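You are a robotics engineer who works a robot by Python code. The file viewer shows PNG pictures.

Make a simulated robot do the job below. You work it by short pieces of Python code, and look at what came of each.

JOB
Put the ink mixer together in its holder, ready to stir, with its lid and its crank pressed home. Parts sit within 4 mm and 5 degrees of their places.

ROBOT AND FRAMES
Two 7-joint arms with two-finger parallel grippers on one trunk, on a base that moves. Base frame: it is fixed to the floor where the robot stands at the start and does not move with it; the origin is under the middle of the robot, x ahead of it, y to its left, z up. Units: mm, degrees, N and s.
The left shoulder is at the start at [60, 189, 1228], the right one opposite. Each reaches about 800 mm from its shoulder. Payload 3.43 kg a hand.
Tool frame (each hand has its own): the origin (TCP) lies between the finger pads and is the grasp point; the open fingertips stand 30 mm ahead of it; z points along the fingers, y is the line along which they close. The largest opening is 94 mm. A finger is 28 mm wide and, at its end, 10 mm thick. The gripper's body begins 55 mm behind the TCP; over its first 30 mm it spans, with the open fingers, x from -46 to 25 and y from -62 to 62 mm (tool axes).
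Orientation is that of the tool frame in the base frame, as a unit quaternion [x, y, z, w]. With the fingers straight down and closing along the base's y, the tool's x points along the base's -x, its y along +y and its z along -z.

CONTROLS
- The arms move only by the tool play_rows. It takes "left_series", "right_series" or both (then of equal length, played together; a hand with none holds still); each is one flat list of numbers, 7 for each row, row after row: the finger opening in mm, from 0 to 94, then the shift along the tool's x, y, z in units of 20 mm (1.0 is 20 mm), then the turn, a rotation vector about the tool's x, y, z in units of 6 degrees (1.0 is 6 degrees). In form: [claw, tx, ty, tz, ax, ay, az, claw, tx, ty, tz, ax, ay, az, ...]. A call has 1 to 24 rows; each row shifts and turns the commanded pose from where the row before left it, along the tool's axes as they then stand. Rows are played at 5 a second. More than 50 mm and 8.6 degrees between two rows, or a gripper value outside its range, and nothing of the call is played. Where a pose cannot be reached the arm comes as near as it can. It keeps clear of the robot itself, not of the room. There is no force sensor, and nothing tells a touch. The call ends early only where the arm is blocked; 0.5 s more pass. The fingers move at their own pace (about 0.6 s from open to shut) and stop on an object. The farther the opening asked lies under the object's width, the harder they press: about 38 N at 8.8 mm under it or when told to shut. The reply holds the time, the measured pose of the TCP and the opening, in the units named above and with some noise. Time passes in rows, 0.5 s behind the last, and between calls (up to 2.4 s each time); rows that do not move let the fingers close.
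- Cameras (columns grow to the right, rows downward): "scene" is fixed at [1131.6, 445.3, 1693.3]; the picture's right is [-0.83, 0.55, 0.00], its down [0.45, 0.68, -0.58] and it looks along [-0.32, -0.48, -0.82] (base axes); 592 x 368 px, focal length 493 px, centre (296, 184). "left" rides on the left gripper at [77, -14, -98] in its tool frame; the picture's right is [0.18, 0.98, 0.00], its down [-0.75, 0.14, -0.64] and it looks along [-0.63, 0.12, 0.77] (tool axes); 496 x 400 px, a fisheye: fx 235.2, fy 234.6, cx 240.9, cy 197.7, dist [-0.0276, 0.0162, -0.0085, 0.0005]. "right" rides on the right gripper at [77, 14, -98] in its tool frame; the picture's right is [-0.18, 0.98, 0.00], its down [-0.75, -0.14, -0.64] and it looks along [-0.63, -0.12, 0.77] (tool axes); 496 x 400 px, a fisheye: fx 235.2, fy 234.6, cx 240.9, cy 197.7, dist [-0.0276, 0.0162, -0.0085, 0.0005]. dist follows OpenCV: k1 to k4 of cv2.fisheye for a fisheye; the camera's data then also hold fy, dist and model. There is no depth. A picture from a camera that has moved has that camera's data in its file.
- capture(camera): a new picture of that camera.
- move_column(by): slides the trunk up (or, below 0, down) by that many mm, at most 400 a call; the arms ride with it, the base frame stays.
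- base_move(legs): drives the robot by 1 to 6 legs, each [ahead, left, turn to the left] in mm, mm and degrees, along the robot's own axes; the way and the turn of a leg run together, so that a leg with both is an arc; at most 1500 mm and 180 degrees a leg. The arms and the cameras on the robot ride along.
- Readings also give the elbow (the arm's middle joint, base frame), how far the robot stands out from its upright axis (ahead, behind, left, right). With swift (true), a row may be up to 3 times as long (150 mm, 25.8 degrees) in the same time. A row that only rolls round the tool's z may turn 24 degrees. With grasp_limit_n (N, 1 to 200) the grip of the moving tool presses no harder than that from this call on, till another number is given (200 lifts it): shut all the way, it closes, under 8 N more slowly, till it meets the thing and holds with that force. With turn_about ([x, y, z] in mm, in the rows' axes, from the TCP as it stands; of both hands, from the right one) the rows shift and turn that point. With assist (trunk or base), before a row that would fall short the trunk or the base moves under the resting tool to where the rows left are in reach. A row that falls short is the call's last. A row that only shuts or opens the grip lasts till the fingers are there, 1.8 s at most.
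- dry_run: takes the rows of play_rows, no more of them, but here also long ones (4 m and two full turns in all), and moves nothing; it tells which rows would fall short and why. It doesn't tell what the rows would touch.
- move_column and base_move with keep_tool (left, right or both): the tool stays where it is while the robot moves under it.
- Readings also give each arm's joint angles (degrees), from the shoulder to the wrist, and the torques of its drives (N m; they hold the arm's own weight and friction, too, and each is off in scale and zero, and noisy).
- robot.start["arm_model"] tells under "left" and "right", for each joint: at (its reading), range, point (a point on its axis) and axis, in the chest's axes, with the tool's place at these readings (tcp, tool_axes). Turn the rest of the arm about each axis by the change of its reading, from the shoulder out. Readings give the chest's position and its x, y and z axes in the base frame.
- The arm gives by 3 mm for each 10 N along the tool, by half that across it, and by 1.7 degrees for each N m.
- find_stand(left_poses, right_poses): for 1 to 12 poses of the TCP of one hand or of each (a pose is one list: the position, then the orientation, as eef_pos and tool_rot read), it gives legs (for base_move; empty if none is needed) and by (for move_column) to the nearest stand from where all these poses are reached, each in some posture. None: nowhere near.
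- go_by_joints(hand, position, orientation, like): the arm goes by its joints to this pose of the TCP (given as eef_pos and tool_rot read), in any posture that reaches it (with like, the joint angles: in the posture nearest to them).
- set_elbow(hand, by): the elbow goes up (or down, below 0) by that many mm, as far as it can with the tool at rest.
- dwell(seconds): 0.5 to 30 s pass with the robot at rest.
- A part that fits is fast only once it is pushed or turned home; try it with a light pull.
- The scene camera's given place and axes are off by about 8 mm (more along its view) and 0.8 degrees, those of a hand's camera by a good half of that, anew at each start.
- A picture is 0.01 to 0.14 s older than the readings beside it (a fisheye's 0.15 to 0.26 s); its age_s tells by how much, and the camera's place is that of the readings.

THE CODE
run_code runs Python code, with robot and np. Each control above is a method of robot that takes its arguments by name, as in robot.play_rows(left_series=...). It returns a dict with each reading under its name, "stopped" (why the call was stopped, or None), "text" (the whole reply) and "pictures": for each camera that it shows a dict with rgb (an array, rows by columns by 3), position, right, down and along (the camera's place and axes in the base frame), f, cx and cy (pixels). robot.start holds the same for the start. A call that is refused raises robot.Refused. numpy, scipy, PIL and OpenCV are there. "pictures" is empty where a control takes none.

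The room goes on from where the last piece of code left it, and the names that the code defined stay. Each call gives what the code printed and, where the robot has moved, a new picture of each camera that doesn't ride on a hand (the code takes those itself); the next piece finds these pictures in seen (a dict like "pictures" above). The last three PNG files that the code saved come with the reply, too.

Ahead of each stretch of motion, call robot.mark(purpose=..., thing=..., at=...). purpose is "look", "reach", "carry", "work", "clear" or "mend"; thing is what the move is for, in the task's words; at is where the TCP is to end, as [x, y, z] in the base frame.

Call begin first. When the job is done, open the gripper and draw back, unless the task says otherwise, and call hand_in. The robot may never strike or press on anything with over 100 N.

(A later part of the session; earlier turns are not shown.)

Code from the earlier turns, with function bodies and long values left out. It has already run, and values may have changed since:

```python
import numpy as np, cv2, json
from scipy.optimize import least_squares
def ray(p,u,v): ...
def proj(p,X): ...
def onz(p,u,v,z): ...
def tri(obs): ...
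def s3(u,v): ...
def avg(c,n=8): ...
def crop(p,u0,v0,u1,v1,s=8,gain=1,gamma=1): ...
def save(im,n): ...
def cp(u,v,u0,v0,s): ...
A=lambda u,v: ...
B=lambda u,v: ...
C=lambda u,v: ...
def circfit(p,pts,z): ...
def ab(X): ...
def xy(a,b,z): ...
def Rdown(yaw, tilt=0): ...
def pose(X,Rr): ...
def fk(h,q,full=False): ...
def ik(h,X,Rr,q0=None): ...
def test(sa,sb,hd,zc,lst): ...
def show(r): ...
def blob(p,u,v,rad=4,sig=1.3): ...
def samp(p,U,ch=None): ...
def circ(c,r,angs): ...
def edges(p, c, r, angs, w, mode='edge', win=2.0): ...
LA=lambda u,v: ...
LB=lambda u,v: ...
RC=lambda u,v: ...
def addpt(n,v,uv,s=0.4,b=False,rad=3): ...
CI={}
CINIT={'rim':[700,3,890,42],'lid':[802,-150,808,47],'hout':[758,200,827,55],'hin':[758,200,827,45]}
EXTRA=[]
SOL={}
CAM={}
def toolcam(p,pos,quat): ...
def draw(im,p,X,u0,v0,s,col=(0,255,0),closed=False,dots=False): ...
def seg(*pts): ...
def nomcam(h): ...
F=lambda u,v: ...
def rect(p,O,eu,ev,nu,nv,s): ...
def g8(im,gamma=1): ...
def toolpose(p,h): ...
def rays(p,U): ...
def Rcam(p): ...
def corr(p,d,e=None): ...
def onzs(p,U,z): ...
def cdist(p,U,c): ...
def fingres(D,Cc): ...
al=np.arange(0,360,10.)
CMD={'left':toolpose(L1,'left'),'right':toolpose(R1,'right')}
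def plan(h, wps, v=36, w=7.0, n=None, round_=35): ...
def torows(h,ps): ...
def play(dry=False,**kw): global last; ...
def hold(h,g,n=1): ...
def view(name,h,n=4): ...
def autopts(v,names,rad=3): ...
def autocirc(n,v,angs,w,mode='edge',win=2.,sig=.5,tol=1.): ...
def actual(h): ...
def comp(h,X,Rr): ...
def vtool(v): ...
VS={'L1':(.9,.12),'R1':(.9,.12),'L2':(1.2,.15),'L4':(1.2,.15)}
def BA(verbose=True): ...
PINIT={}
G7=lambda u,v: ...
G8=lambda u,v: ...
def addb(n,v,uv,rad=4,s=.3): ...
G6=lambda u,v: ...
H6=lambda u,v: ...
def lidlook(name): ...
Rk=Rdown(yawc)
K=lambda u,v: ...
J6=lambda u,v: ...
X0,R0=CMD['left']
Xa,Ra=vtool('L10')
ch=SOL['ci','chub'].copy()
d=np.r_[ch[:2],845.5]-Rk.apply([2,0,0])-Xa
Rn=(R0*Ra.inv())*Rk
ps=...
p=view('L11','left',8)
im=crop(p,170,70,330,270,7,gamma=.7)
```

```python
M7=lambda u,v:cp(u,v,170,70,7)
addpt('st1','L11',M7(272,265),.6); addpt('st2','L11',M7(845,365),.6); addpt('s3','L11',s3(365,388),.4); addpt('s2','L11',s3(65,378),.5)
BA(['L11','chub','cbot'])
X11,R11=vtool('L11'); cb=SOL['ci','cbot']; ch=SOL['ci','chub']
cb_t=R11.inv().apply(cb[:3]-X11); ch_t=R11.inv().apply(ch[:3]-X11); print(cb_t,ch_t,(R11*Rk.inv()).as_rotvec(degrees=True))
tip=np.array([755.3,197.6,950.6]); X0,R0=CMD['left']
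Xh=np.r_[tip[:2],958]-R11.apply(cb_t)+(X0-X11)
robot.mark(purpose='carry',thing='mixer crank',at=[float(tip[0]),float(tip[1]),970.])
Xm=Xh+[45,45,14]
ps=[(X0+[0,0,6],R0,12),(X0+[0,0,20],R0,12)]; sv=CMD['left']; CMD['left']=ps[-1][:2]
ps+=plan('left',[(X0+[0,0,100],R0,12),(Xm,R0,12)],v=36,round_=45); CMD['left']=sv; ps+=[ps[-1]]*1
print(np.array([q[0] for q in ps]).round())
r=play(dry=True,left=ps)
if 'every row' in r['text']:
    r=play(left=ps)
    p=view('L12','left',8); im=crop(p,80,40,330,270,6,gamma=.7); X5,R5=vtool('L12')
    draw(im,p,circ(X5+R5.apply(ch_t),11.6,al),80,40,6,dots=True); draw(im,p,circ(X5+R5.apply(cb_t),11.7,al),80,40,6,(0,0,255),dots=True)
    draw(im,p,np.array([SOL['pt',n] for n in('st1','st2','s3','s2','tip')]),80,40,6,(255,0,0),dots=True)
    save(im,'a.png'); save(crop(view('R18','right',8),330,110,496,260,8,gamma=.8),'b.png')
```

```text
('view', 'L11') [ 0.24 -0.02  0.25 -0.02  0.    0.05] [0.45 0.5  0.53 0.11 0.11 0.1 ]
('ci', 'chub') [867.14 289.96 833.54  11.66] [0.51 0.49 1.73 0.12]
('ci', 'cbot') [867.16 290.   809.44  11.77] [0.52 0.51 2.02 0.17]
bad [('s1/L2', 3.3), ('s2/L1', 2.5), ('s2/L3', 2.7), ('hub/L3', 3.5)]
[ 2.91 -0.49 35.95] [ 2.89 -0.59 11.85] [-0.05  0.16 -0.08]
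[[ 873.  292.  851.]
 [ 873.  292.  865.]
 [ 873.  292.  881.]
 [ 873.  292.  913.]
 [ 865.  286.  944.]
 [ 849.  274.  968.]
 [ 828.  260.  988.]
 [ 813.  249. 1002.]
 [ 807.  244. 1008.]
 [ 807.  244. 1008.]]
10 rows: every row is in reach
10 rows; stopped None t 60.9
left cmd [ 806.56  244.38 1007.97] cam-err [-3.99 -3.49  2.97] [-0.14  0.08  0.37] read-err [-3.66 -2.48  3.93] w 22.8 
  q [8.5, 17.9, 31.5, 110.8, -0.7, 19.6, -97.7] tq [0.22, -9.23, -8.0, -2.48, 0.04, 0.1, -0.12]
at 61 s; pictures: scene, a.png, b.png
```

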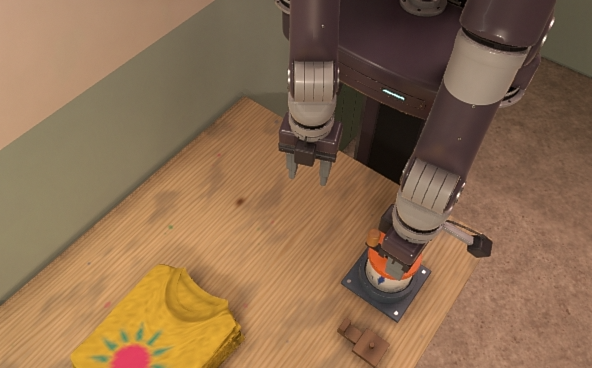

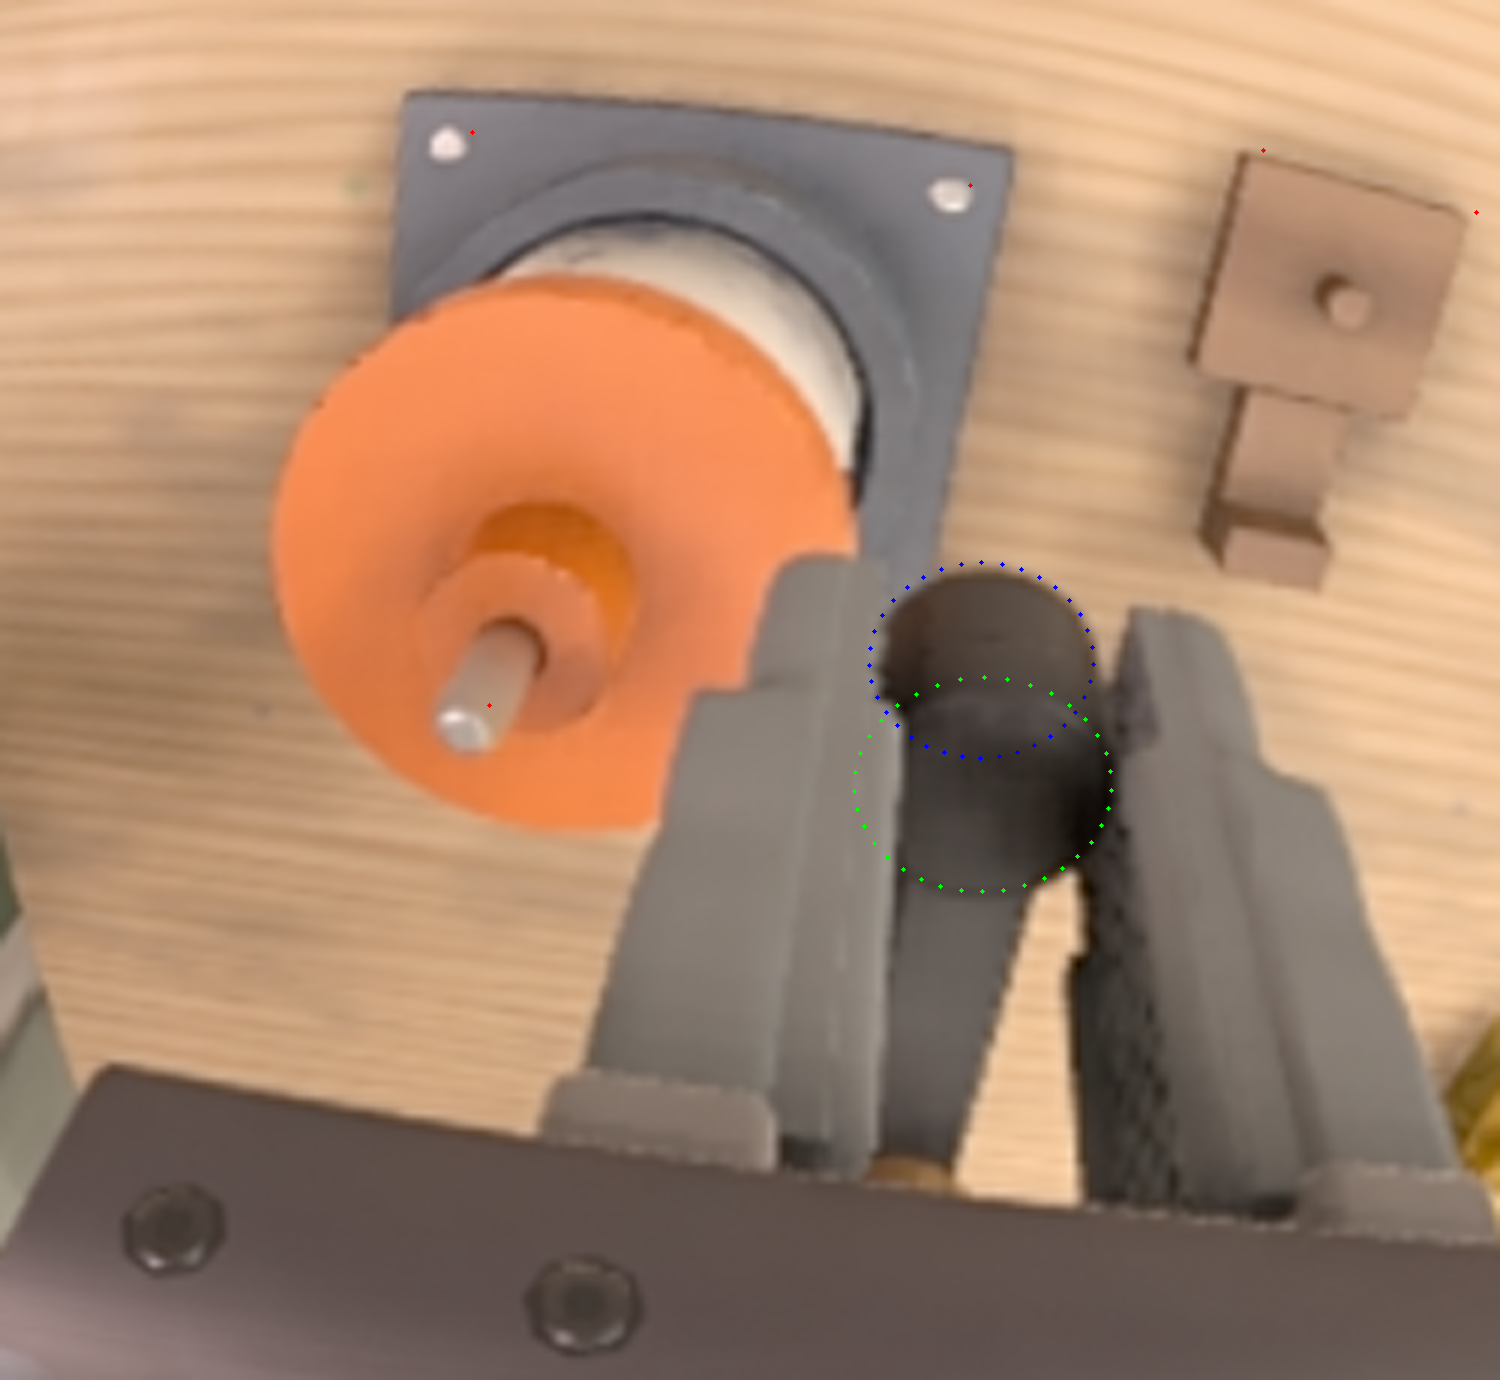

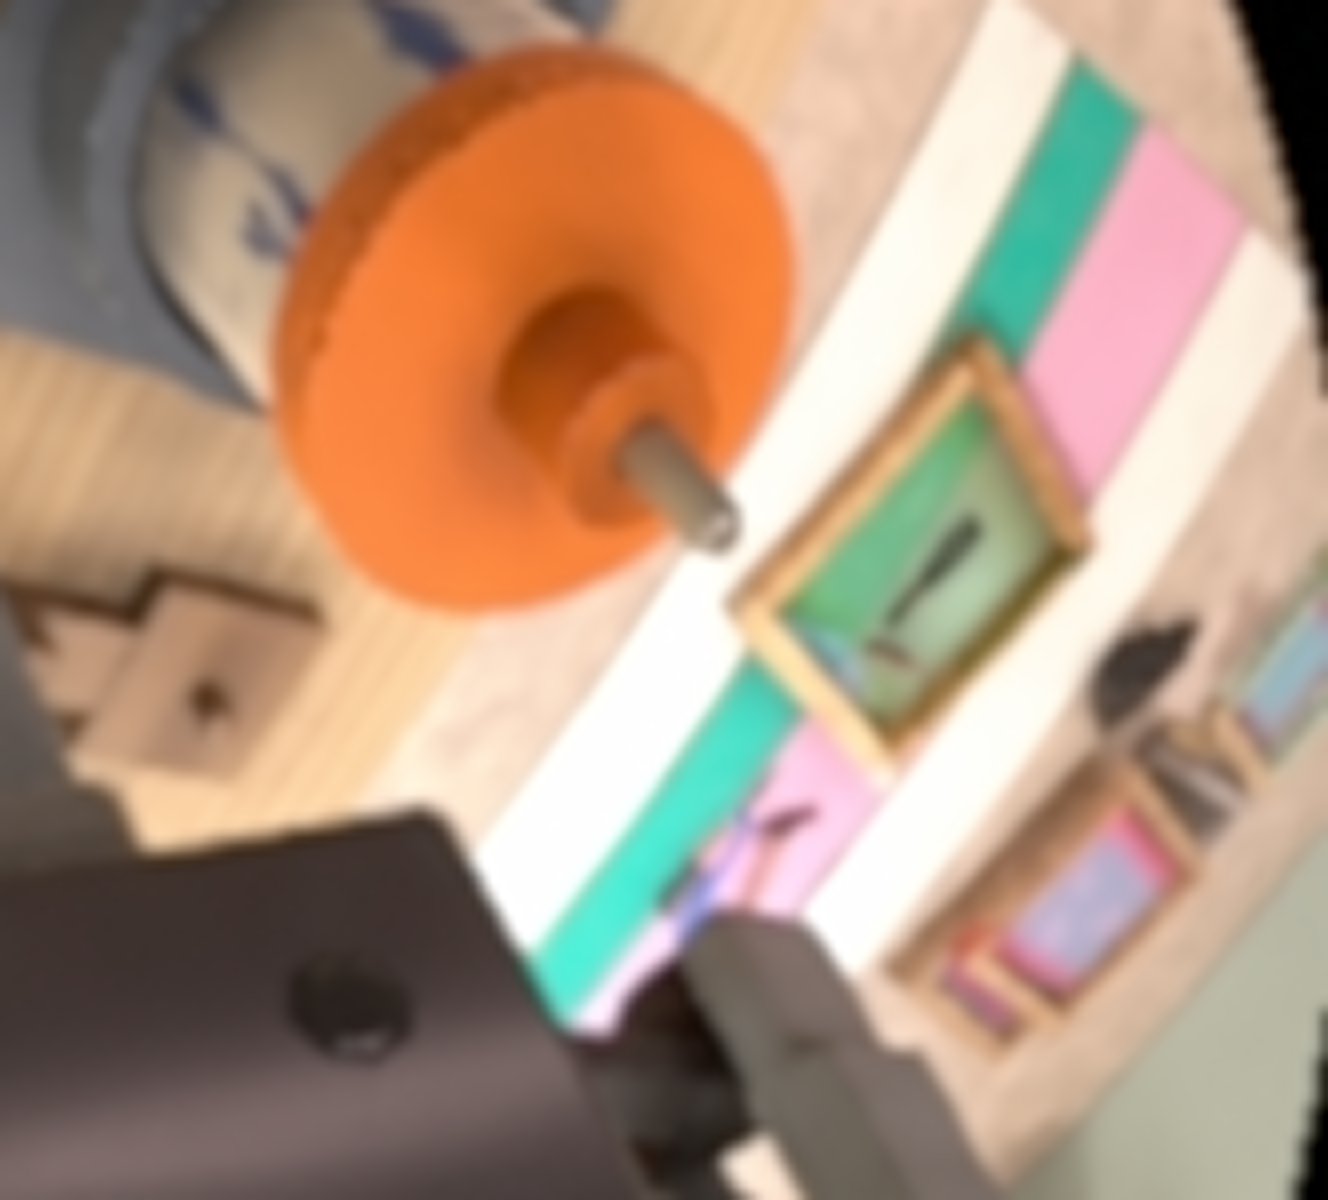

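```python
r=robot.dwell(seconds=0.5); print(r['left_eef_pos'],actual('left')[0])
p=view('L12','left',10); im=crop(p,80,40,330,270,6,gamma=.7); X5,R5=vtool('L12')
draw(im,p,circ(X5+R5.apply(ch_t),11.6,al),80,40,6,dots=True); draw(im,p,circ(X5+R5.apply(cb_t),11.7,al),80,40,6,(0,0,255),dots=True)
draw(im,p,np.array([SOL['pt',n] for n in('st1','st2','s3','s2','tip')]),80,40,6,(255,0,0),dots=True)
save(im,'a.png'); save(crop(p,140,115,200,175,18,gamma=1.),'b.png');  save(crop(p,215,125,275,200,16,gamma=.5),'c.png')
```

```text
[802.7, 242.1, 1011.8] [ 802.34  241.15 1010.77]
at 61 s; pictures: scene, a.png, b.png, c.png
```

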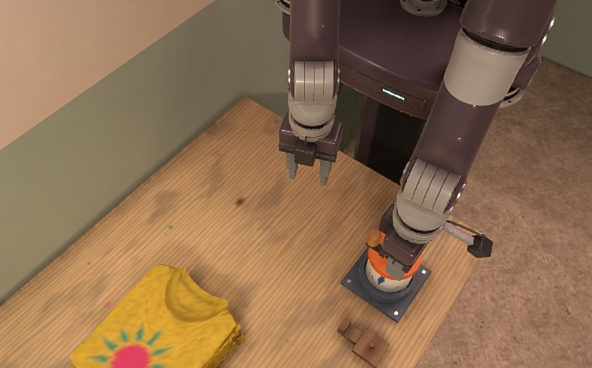

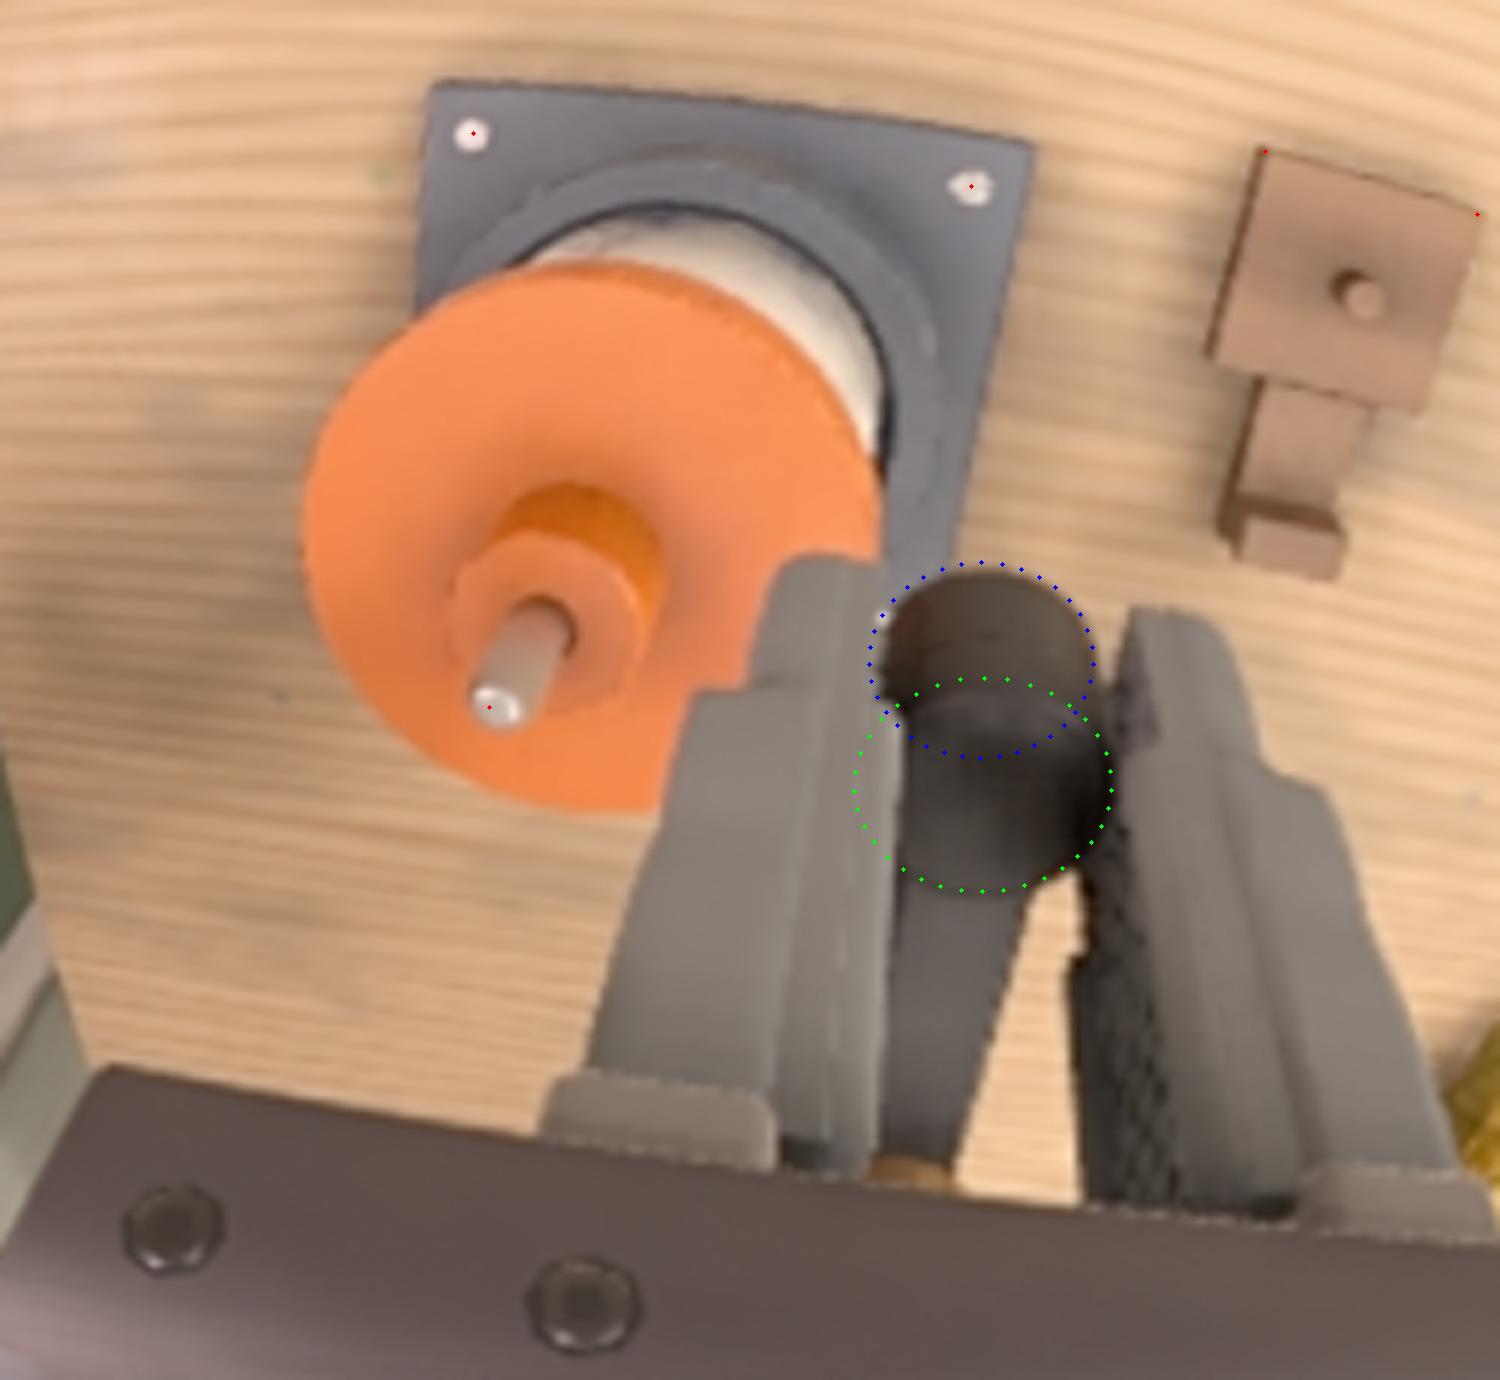

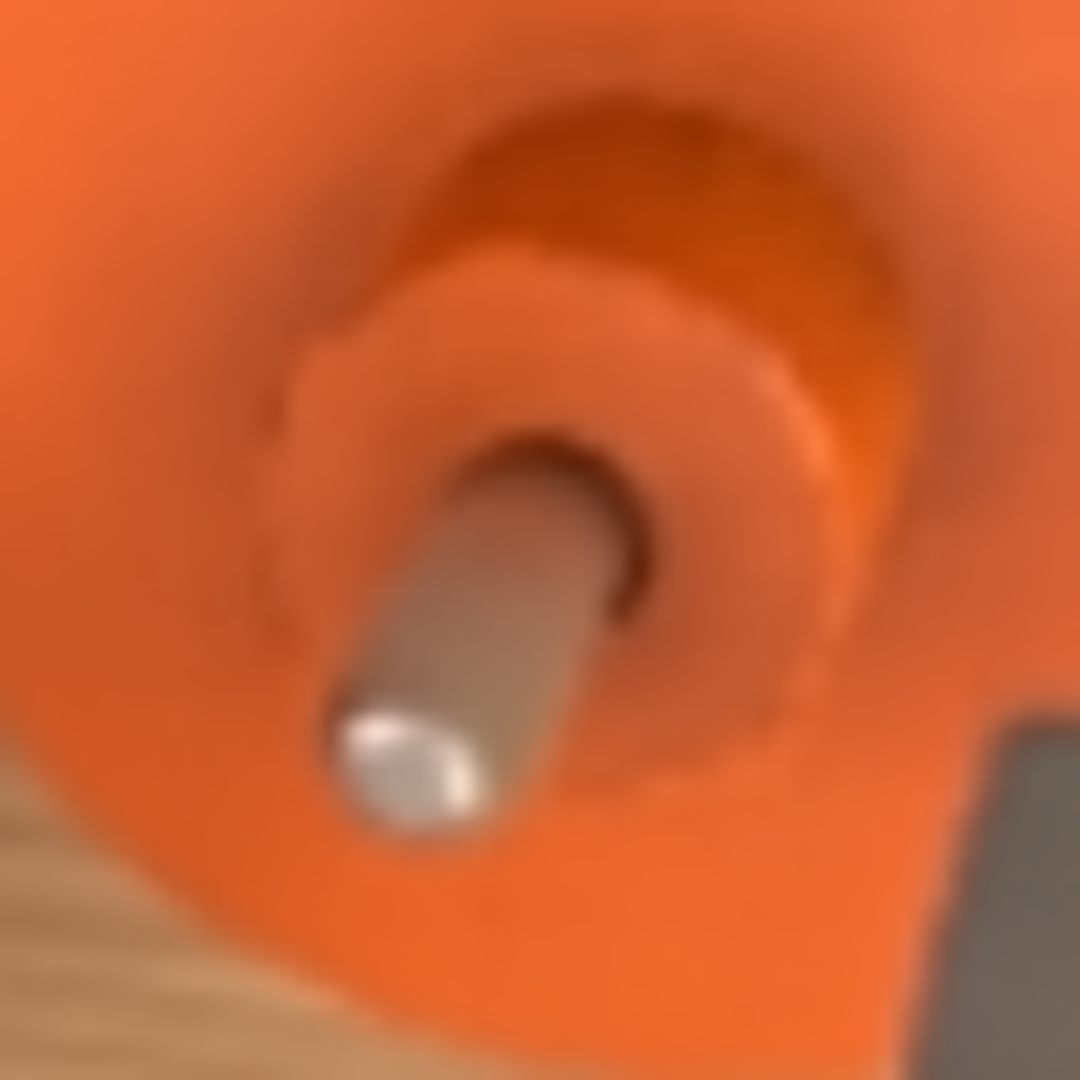

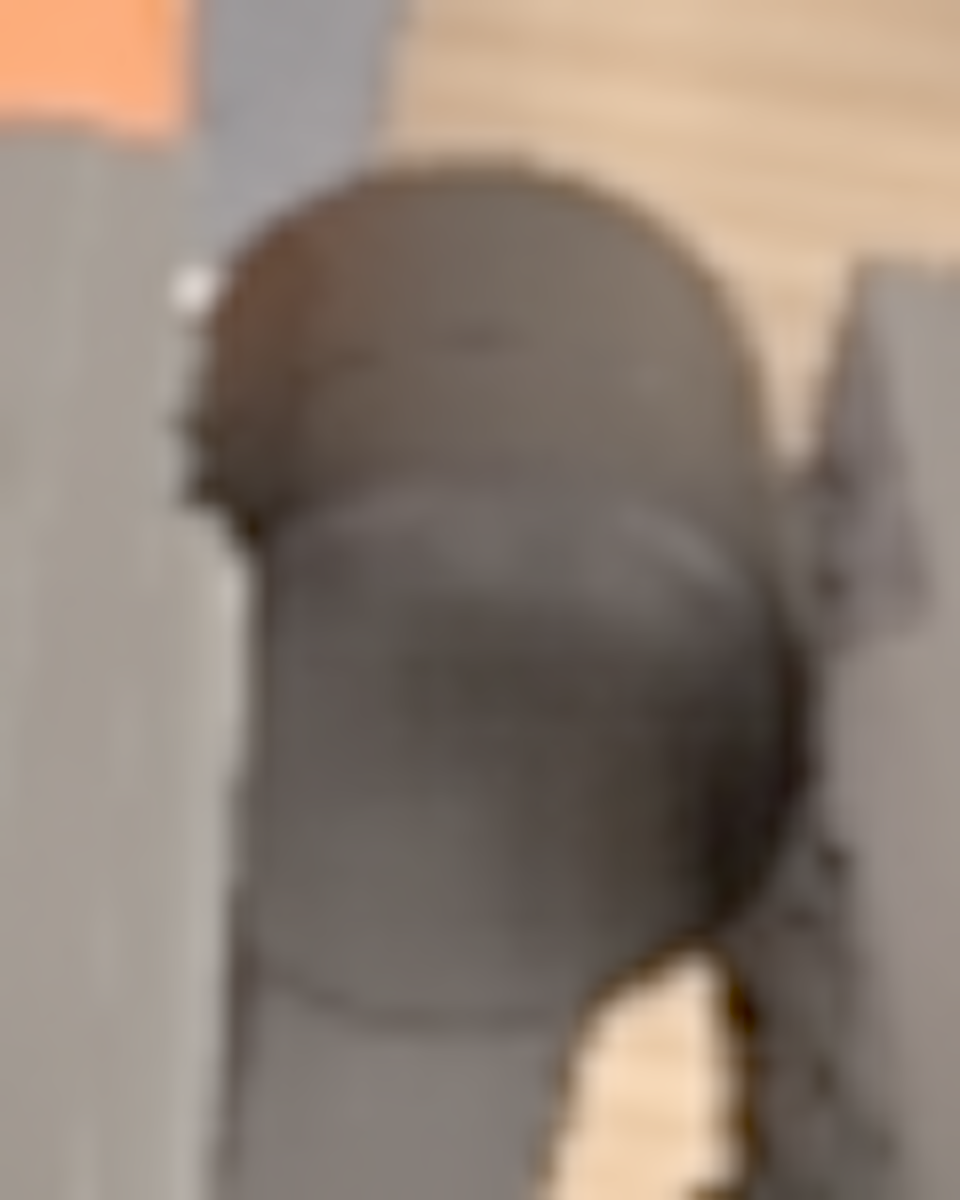

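```python
N6=lambda u,v:cp(u,v,80,40,6); N18=lambda u,v:cp(u,v,140,115,18); N16=lambda u,v:cp(u,v,215,125,16)
addb('s2','L12',N6(471,134),4); addb('s3','L12',N6(971,187),4); addpt('st1','L12',N6(1263,152),.6); addpt('st2','L12',N6(1480,214),.6)
addpt('tip','L12',N18(412,778),.3)
CI['lhub']['L12']=(np.array([N18(*q) for q in[(265,540),(300,370),(420,265),(530,240),(680,285),(800,390),(840,530),(810,690),(620,795),(290,650)]]),.4)
BA(['tip','lhub','L12'])
p=CAM['L12']; X5,R5=vtool('L12')
Ub=np.array([N16(*q) for q in[(215,320),(270,235),(360,178),(470,160),(580,180),(680,240),(745,340)]]); Ut=np.array([N16(*q) for q in[(270,975),(360,1015),(470,1028),(570,1008),(650,975),(740,915),(800,790),(808,690)]])
def f(t):
    cb=X5+R5.apply(cb_t+[t[0],t[1],t[2]]); ct=X5+R5.apply(ch_t+[t[0],t[1],t[3]])
    return np.r_[cdist(p,Ub,np.r_[cb,11.65+t[4]])/.3,cdist(p,Ut,np.r_[ct,11.65+t[4]])/.3,t[2]/1.,t[3]/.7,t[4]/.15]
s=least_squares(f,np.zeros(5)); print(s.x,s.fun.std()); cb_t2=cb_t+s.x[:3]; ch_t2=ch_t+s.x[[0,1,3]]
tip=SOL['pt','tip'].copy(); b=X5+R5.apply(cb_t2); d=tip+[0,0,6]-b; print(b,d)
X0,R0=CMD['left']; Xh=X0+d+[0,0,1.5]
ps=plan('left',[(Xh+[3,3,12],R0,12),(Xh,R0,12)],v=26,round_=25); ps+=[ps[-1]]*3
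print(np.array([q[0] for q in ps]).round())
r=play(dry=True,left=ps)
if 'every row' in r['text']:
    r=play(left=ps)
    p=view('L13','left',10); im=crop(p,130,20,350,230,6,gamma=.7); X5,R5=vtool('L13'); print(X5+R5.apply(cb_t2),tip)
    draw(im,p,circ(X5+R5.apply(cb_t2),11.7,al),130,20,6,(0,0,255),dots=True); draw(im,p,circ(SOL['ci','lhub'],15,al),130,20,6,dots=True)
    draw(im,p,np.array([SOL['pt',n] for n in('st1','st2','s3','s2','tip')]),130,20,6,(255,0,0),dots=True)
    save(im,'a.png'); q=view('R19','right',8); im=crop(q,390,145,460,215,15,gamma=.7); draw(im,q,circ(X5+R5.apply(cb_t2),11.7,al),390,145,15,(0,0,255),dots=True); draw(im,q,circ(tip,3,al),390,145,15,dots=True); save(im,'b.png')
```

```text
('view', 'L12') [-0.26  0.08 -0.17  0.03 -0.03 -0.04] [0.46 0.53 0.58 0.1  0.09 0.1 ]
('pt', 'tip') [755.19 197.3  950.48] [0.47 0.54 1.6 ]
('ci', 'lhub') [755.67 198.24 928.2   14.96] [0.45 0.46 1.59 0.12]
bad [('s1/L2', 3.3), ('s2/L1', 2.5), ('s2/L3', 2.7), ('hub/L3', 3.5)]
[-0.71  0.61  0.31  0.34 -0.23] 1.0161988823709036
[801.57 243.49 974.34] [-46.37 -46.19 -17.86]
[[ 797.  235. 1007.]
 [ 780.  218. 1005.]
 [ 763.  201. 1000.]
 [ 760.  198.  992.]
 [ 760.  198.  992.]
 [ 760.  198.  992.]
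 [ 760.  198.  992.]]
7 rows: every row is in reach
7 rows; stopped None t 62.8
left cmd [760.19 198.2  991.61] cam-err [-4.32 -3.07  2.74] [-0.15  0.1   0.32] read-err [-3.39 -1.1   1.79] w 22.8 
  q [4.3, 12.4, 37.7, 120.8, -1.5, 8.9, -92.6] tq [-0.25, -7.67, -7.05, -1.55, 0.01, 0.15, -0.11]
[755.32 197.36 958.11] [755.19 197.3  950.48]
at 63 s; pictures: scene, a.png, b.png
```

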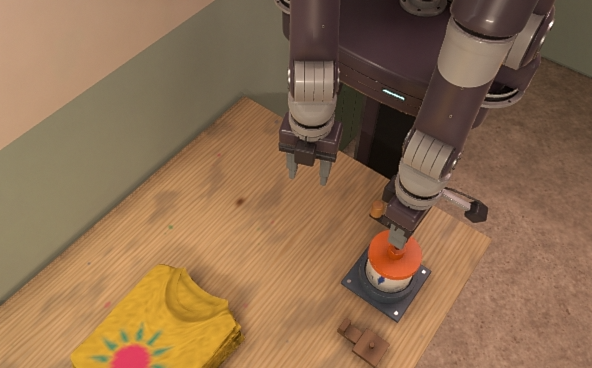

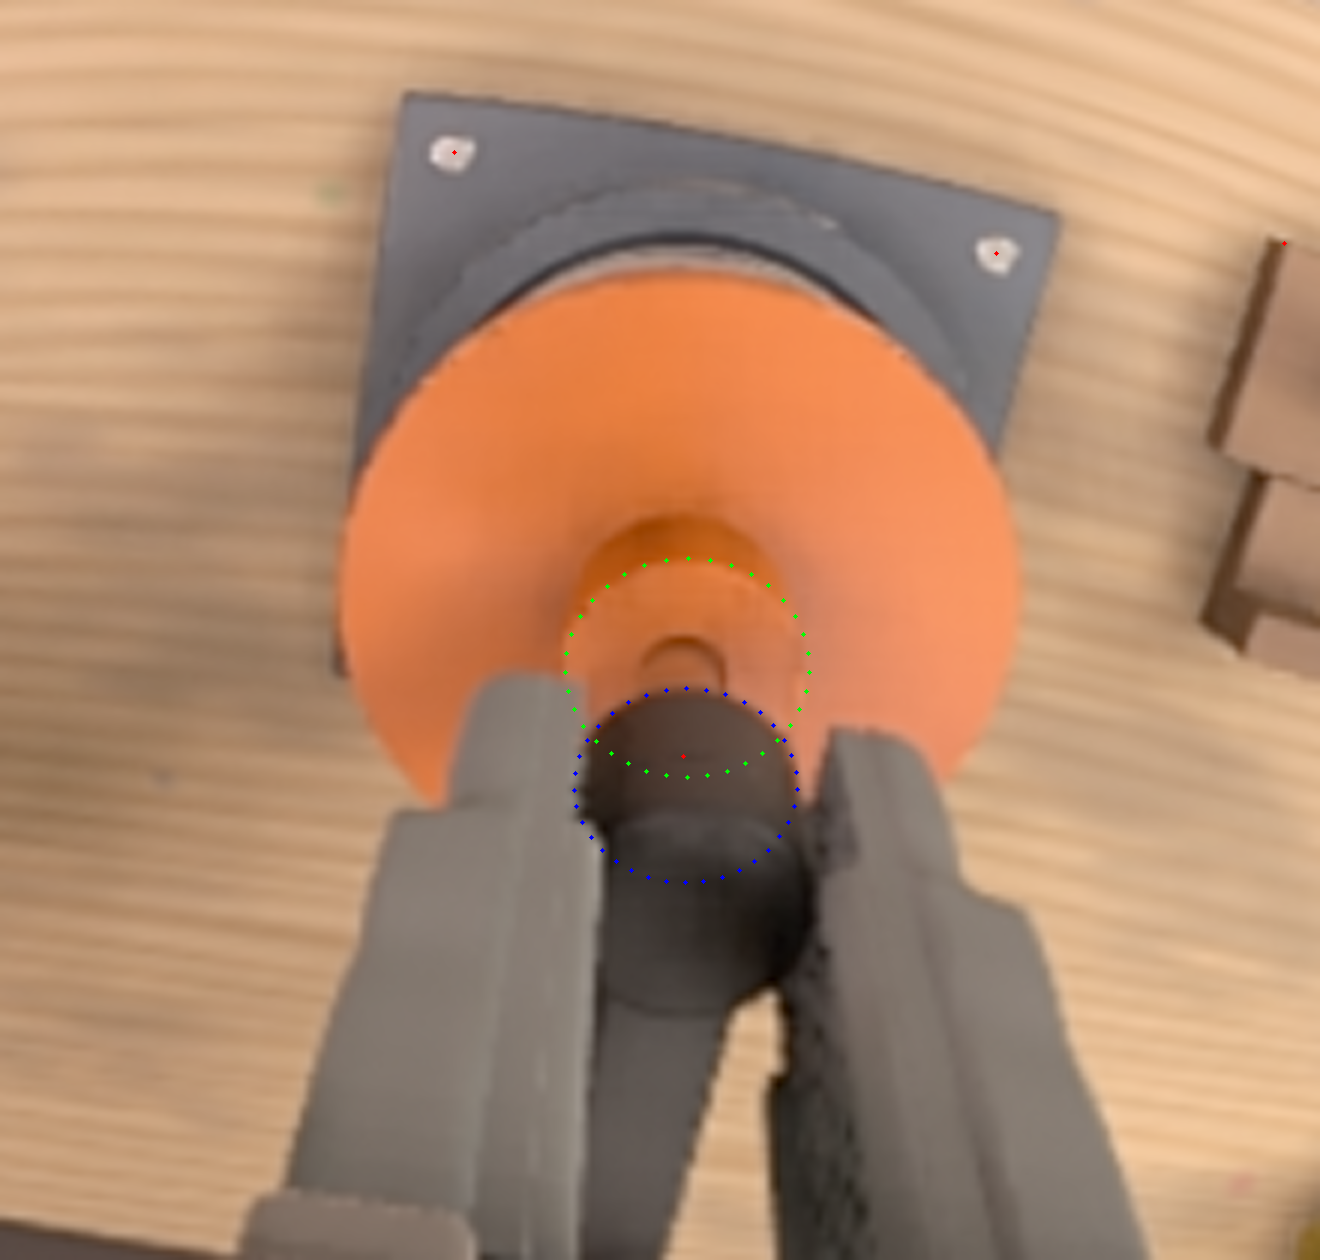

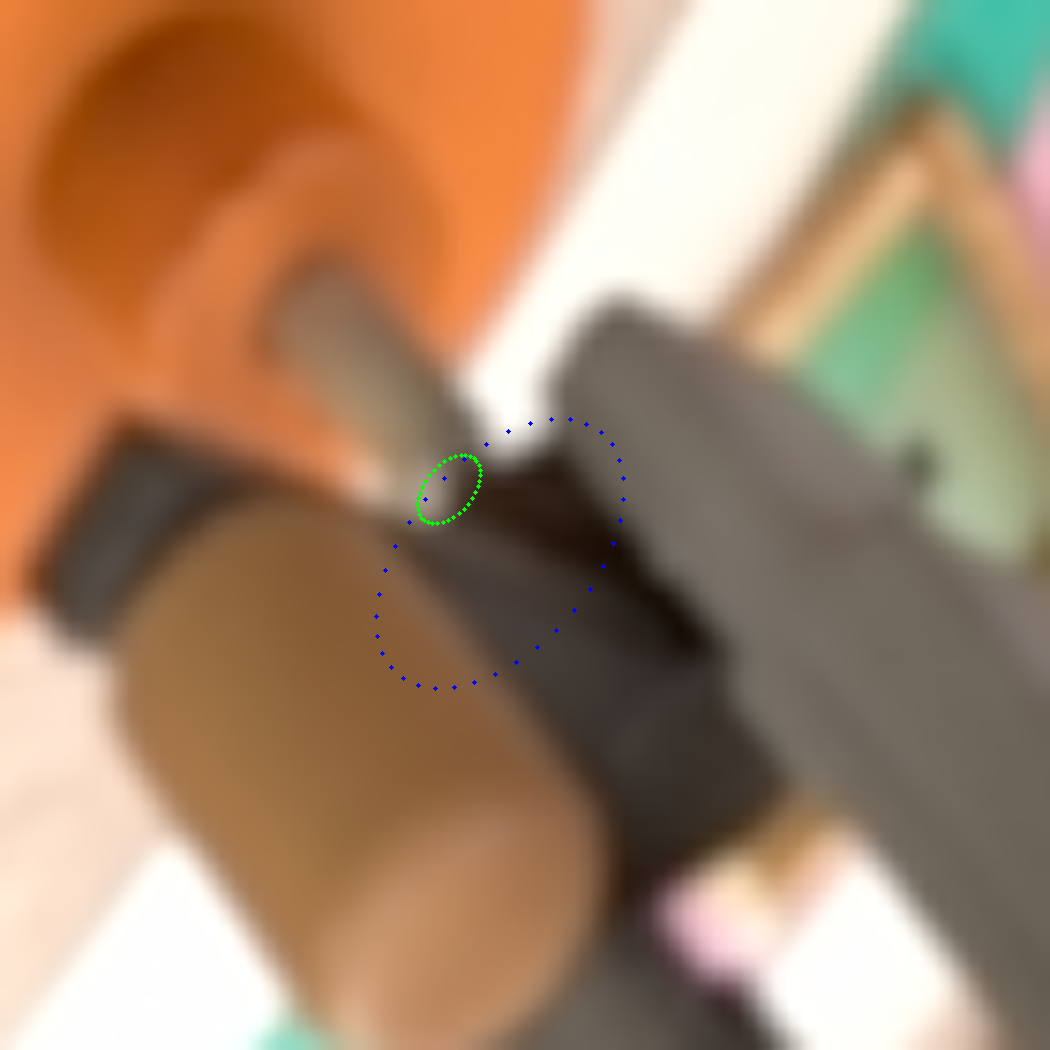

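```python
X0,R0=CMD['left']; Z0=X0.copy()+[-.3,0,0]
ps=[(Z0+[0,0,z],R0,12) for z in(-3.5,-7,-10,-13,-16,-16,-16)]
r=play(left=ps)
def cranklook(n,m):
    p=view(n,'left',10); im=crop(p,130,20,350,230,6,gamma=.7); X5,R5=vtool(n); print(X5+R5.apply(cb_t2),tip)
    draw(im,p,circ(X5+R5.apply(cb_t2),11.7,al),130,20,6,(0,0,255),dots=True); draw(im,p,circ(SOL['ci','lhub'],15,al),130,20,6,dots=True)
    draw(im,p,np.array([SOL['pt',n] for n in('st1','st2','s3','s2','tip')]),130,20,6,(255,0,0),dots=True)
    save(im,'a.png'); q=view(m,'right',8); im=crop(q,380,135,460,215,13,gamma=.7); draw(im,q,circ(X5+R5.apply(cb_t2),11.7,al),380,135,13,(0,0,255),dots=True); draw(im,q,circ(SOL['ci','lhub'],15,al),380,135,13,dots=True); save(im,'b.png')
cranklook('L14','R20')
```

```text
7 rows; stopped None t 64.3
left cmd [759.89 198.2  975.61] cam-err [-3.87 -3.36  1.6 ] [-0.26  0.06  0.31] read-err [-3.69 -1.8   1.99] w 22.8 
  q [4.2, 14.9, 39.4, 119.3, -2.1, 6.2, -91.9] tq [-0.09, -8.5, -6.66, -0.91, 0.01, 0.07, -0.13]
[755.5  197.   940.96] [755.19 197.3  950.48]
at 64 s; pictures: scene, a.png, b.png
```

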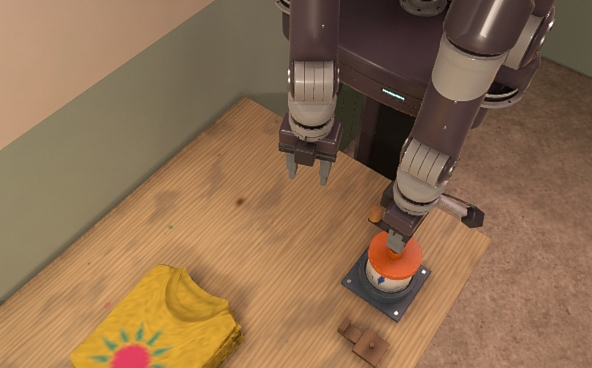

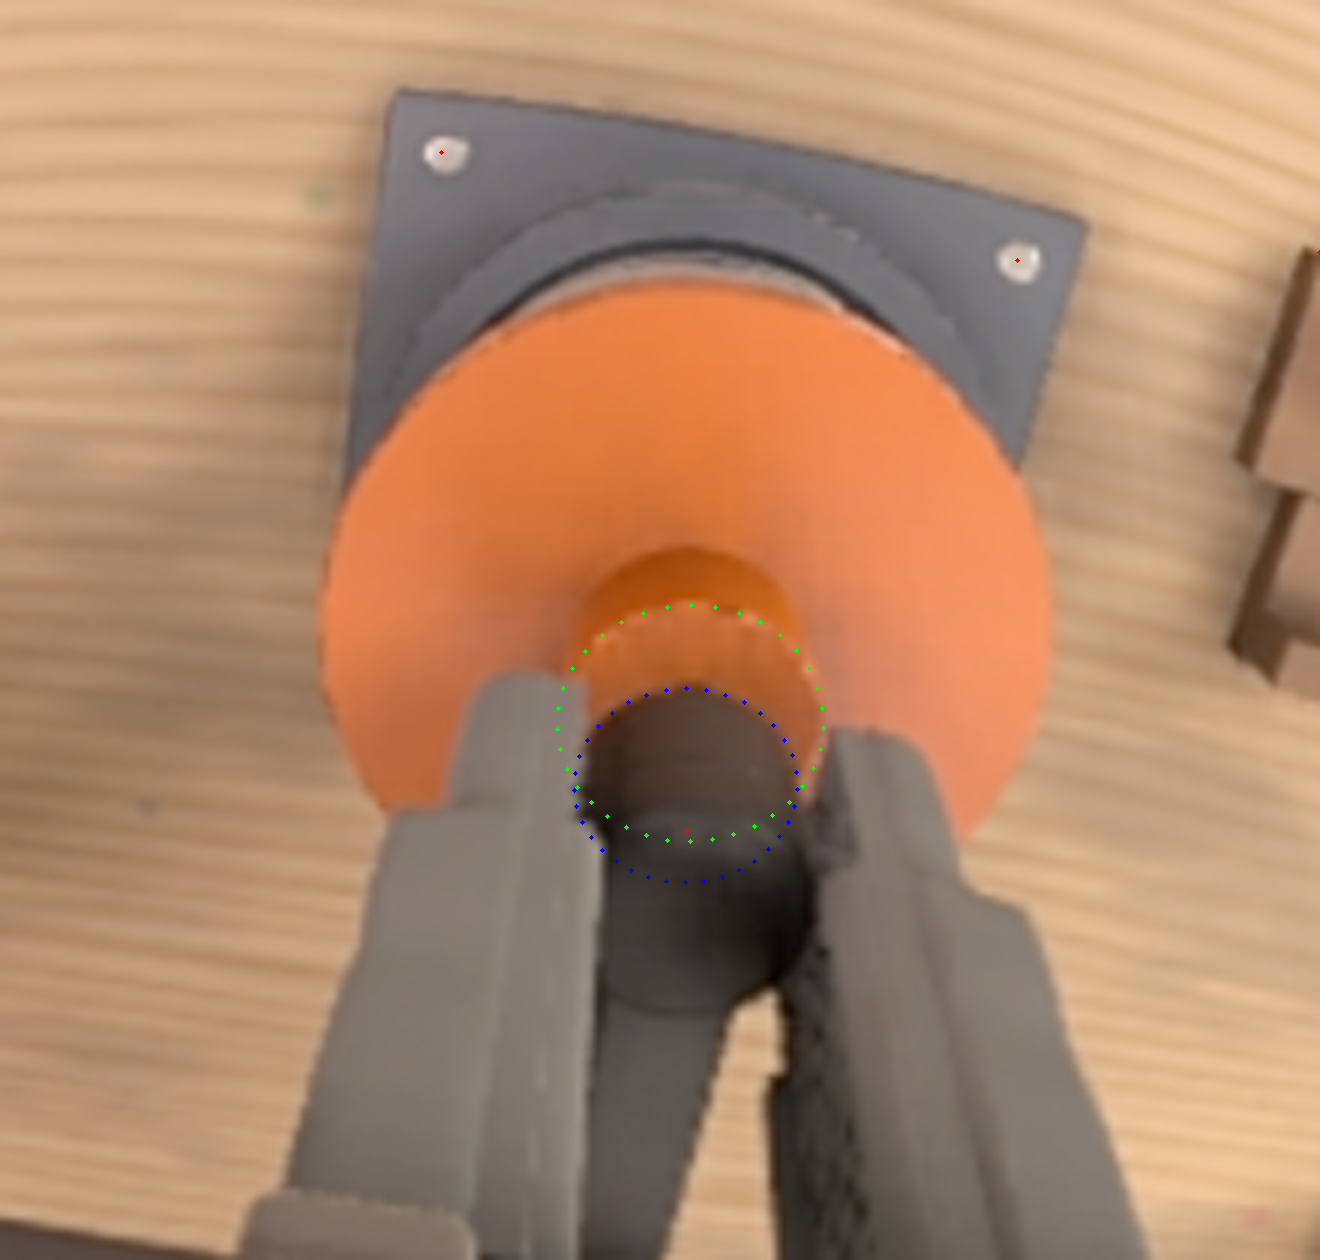

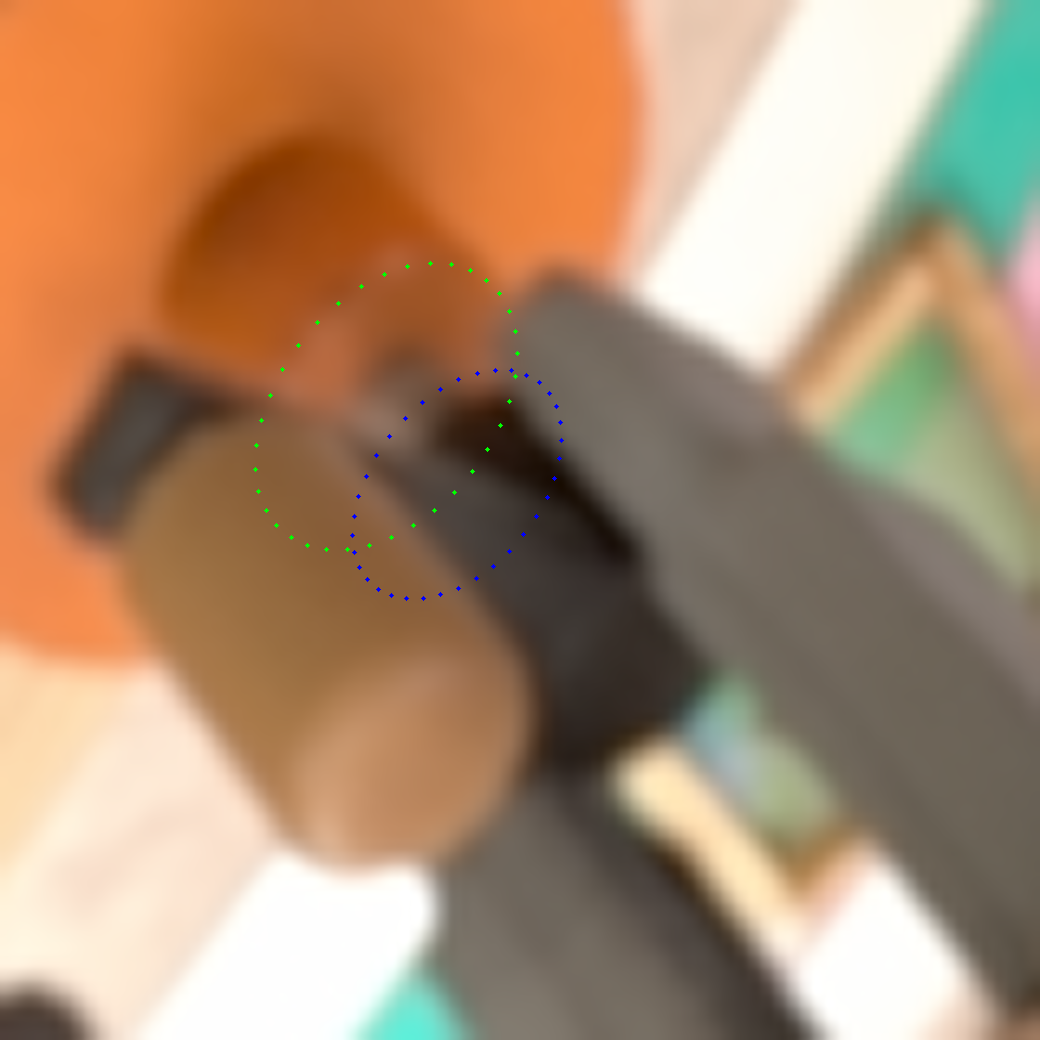

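```python
robot.mark(purpose='work',thing='mixer crank',at=[756.,195.,968.])
ps=[(Z0+[0,0,z],R0,12) for z in(-20,-24,-27,-30,-30,-30)]
r=play(left=ps); cranklook('L15','R21')
```

```text
6 rows; stopped None t 65.6
left cmd [759.89 198.2  961.61] cam-err [-3.   -3.16  8.12] [-0.18  0.03  0.41] read-err [-1.49 -2.5   7.69] w 22.8 
  q [4.2, 16.7, 40.1, 117.9, -2.7, 5.1, -91.3] tq [-0.49, -4.68, -3.59, -0.14, 0.06, -0.19, -0.12]
[756.38 197.26 933.48] [755.19 197.3  950.48]
at 66 s; pictures: scene, a.png, b.png
```

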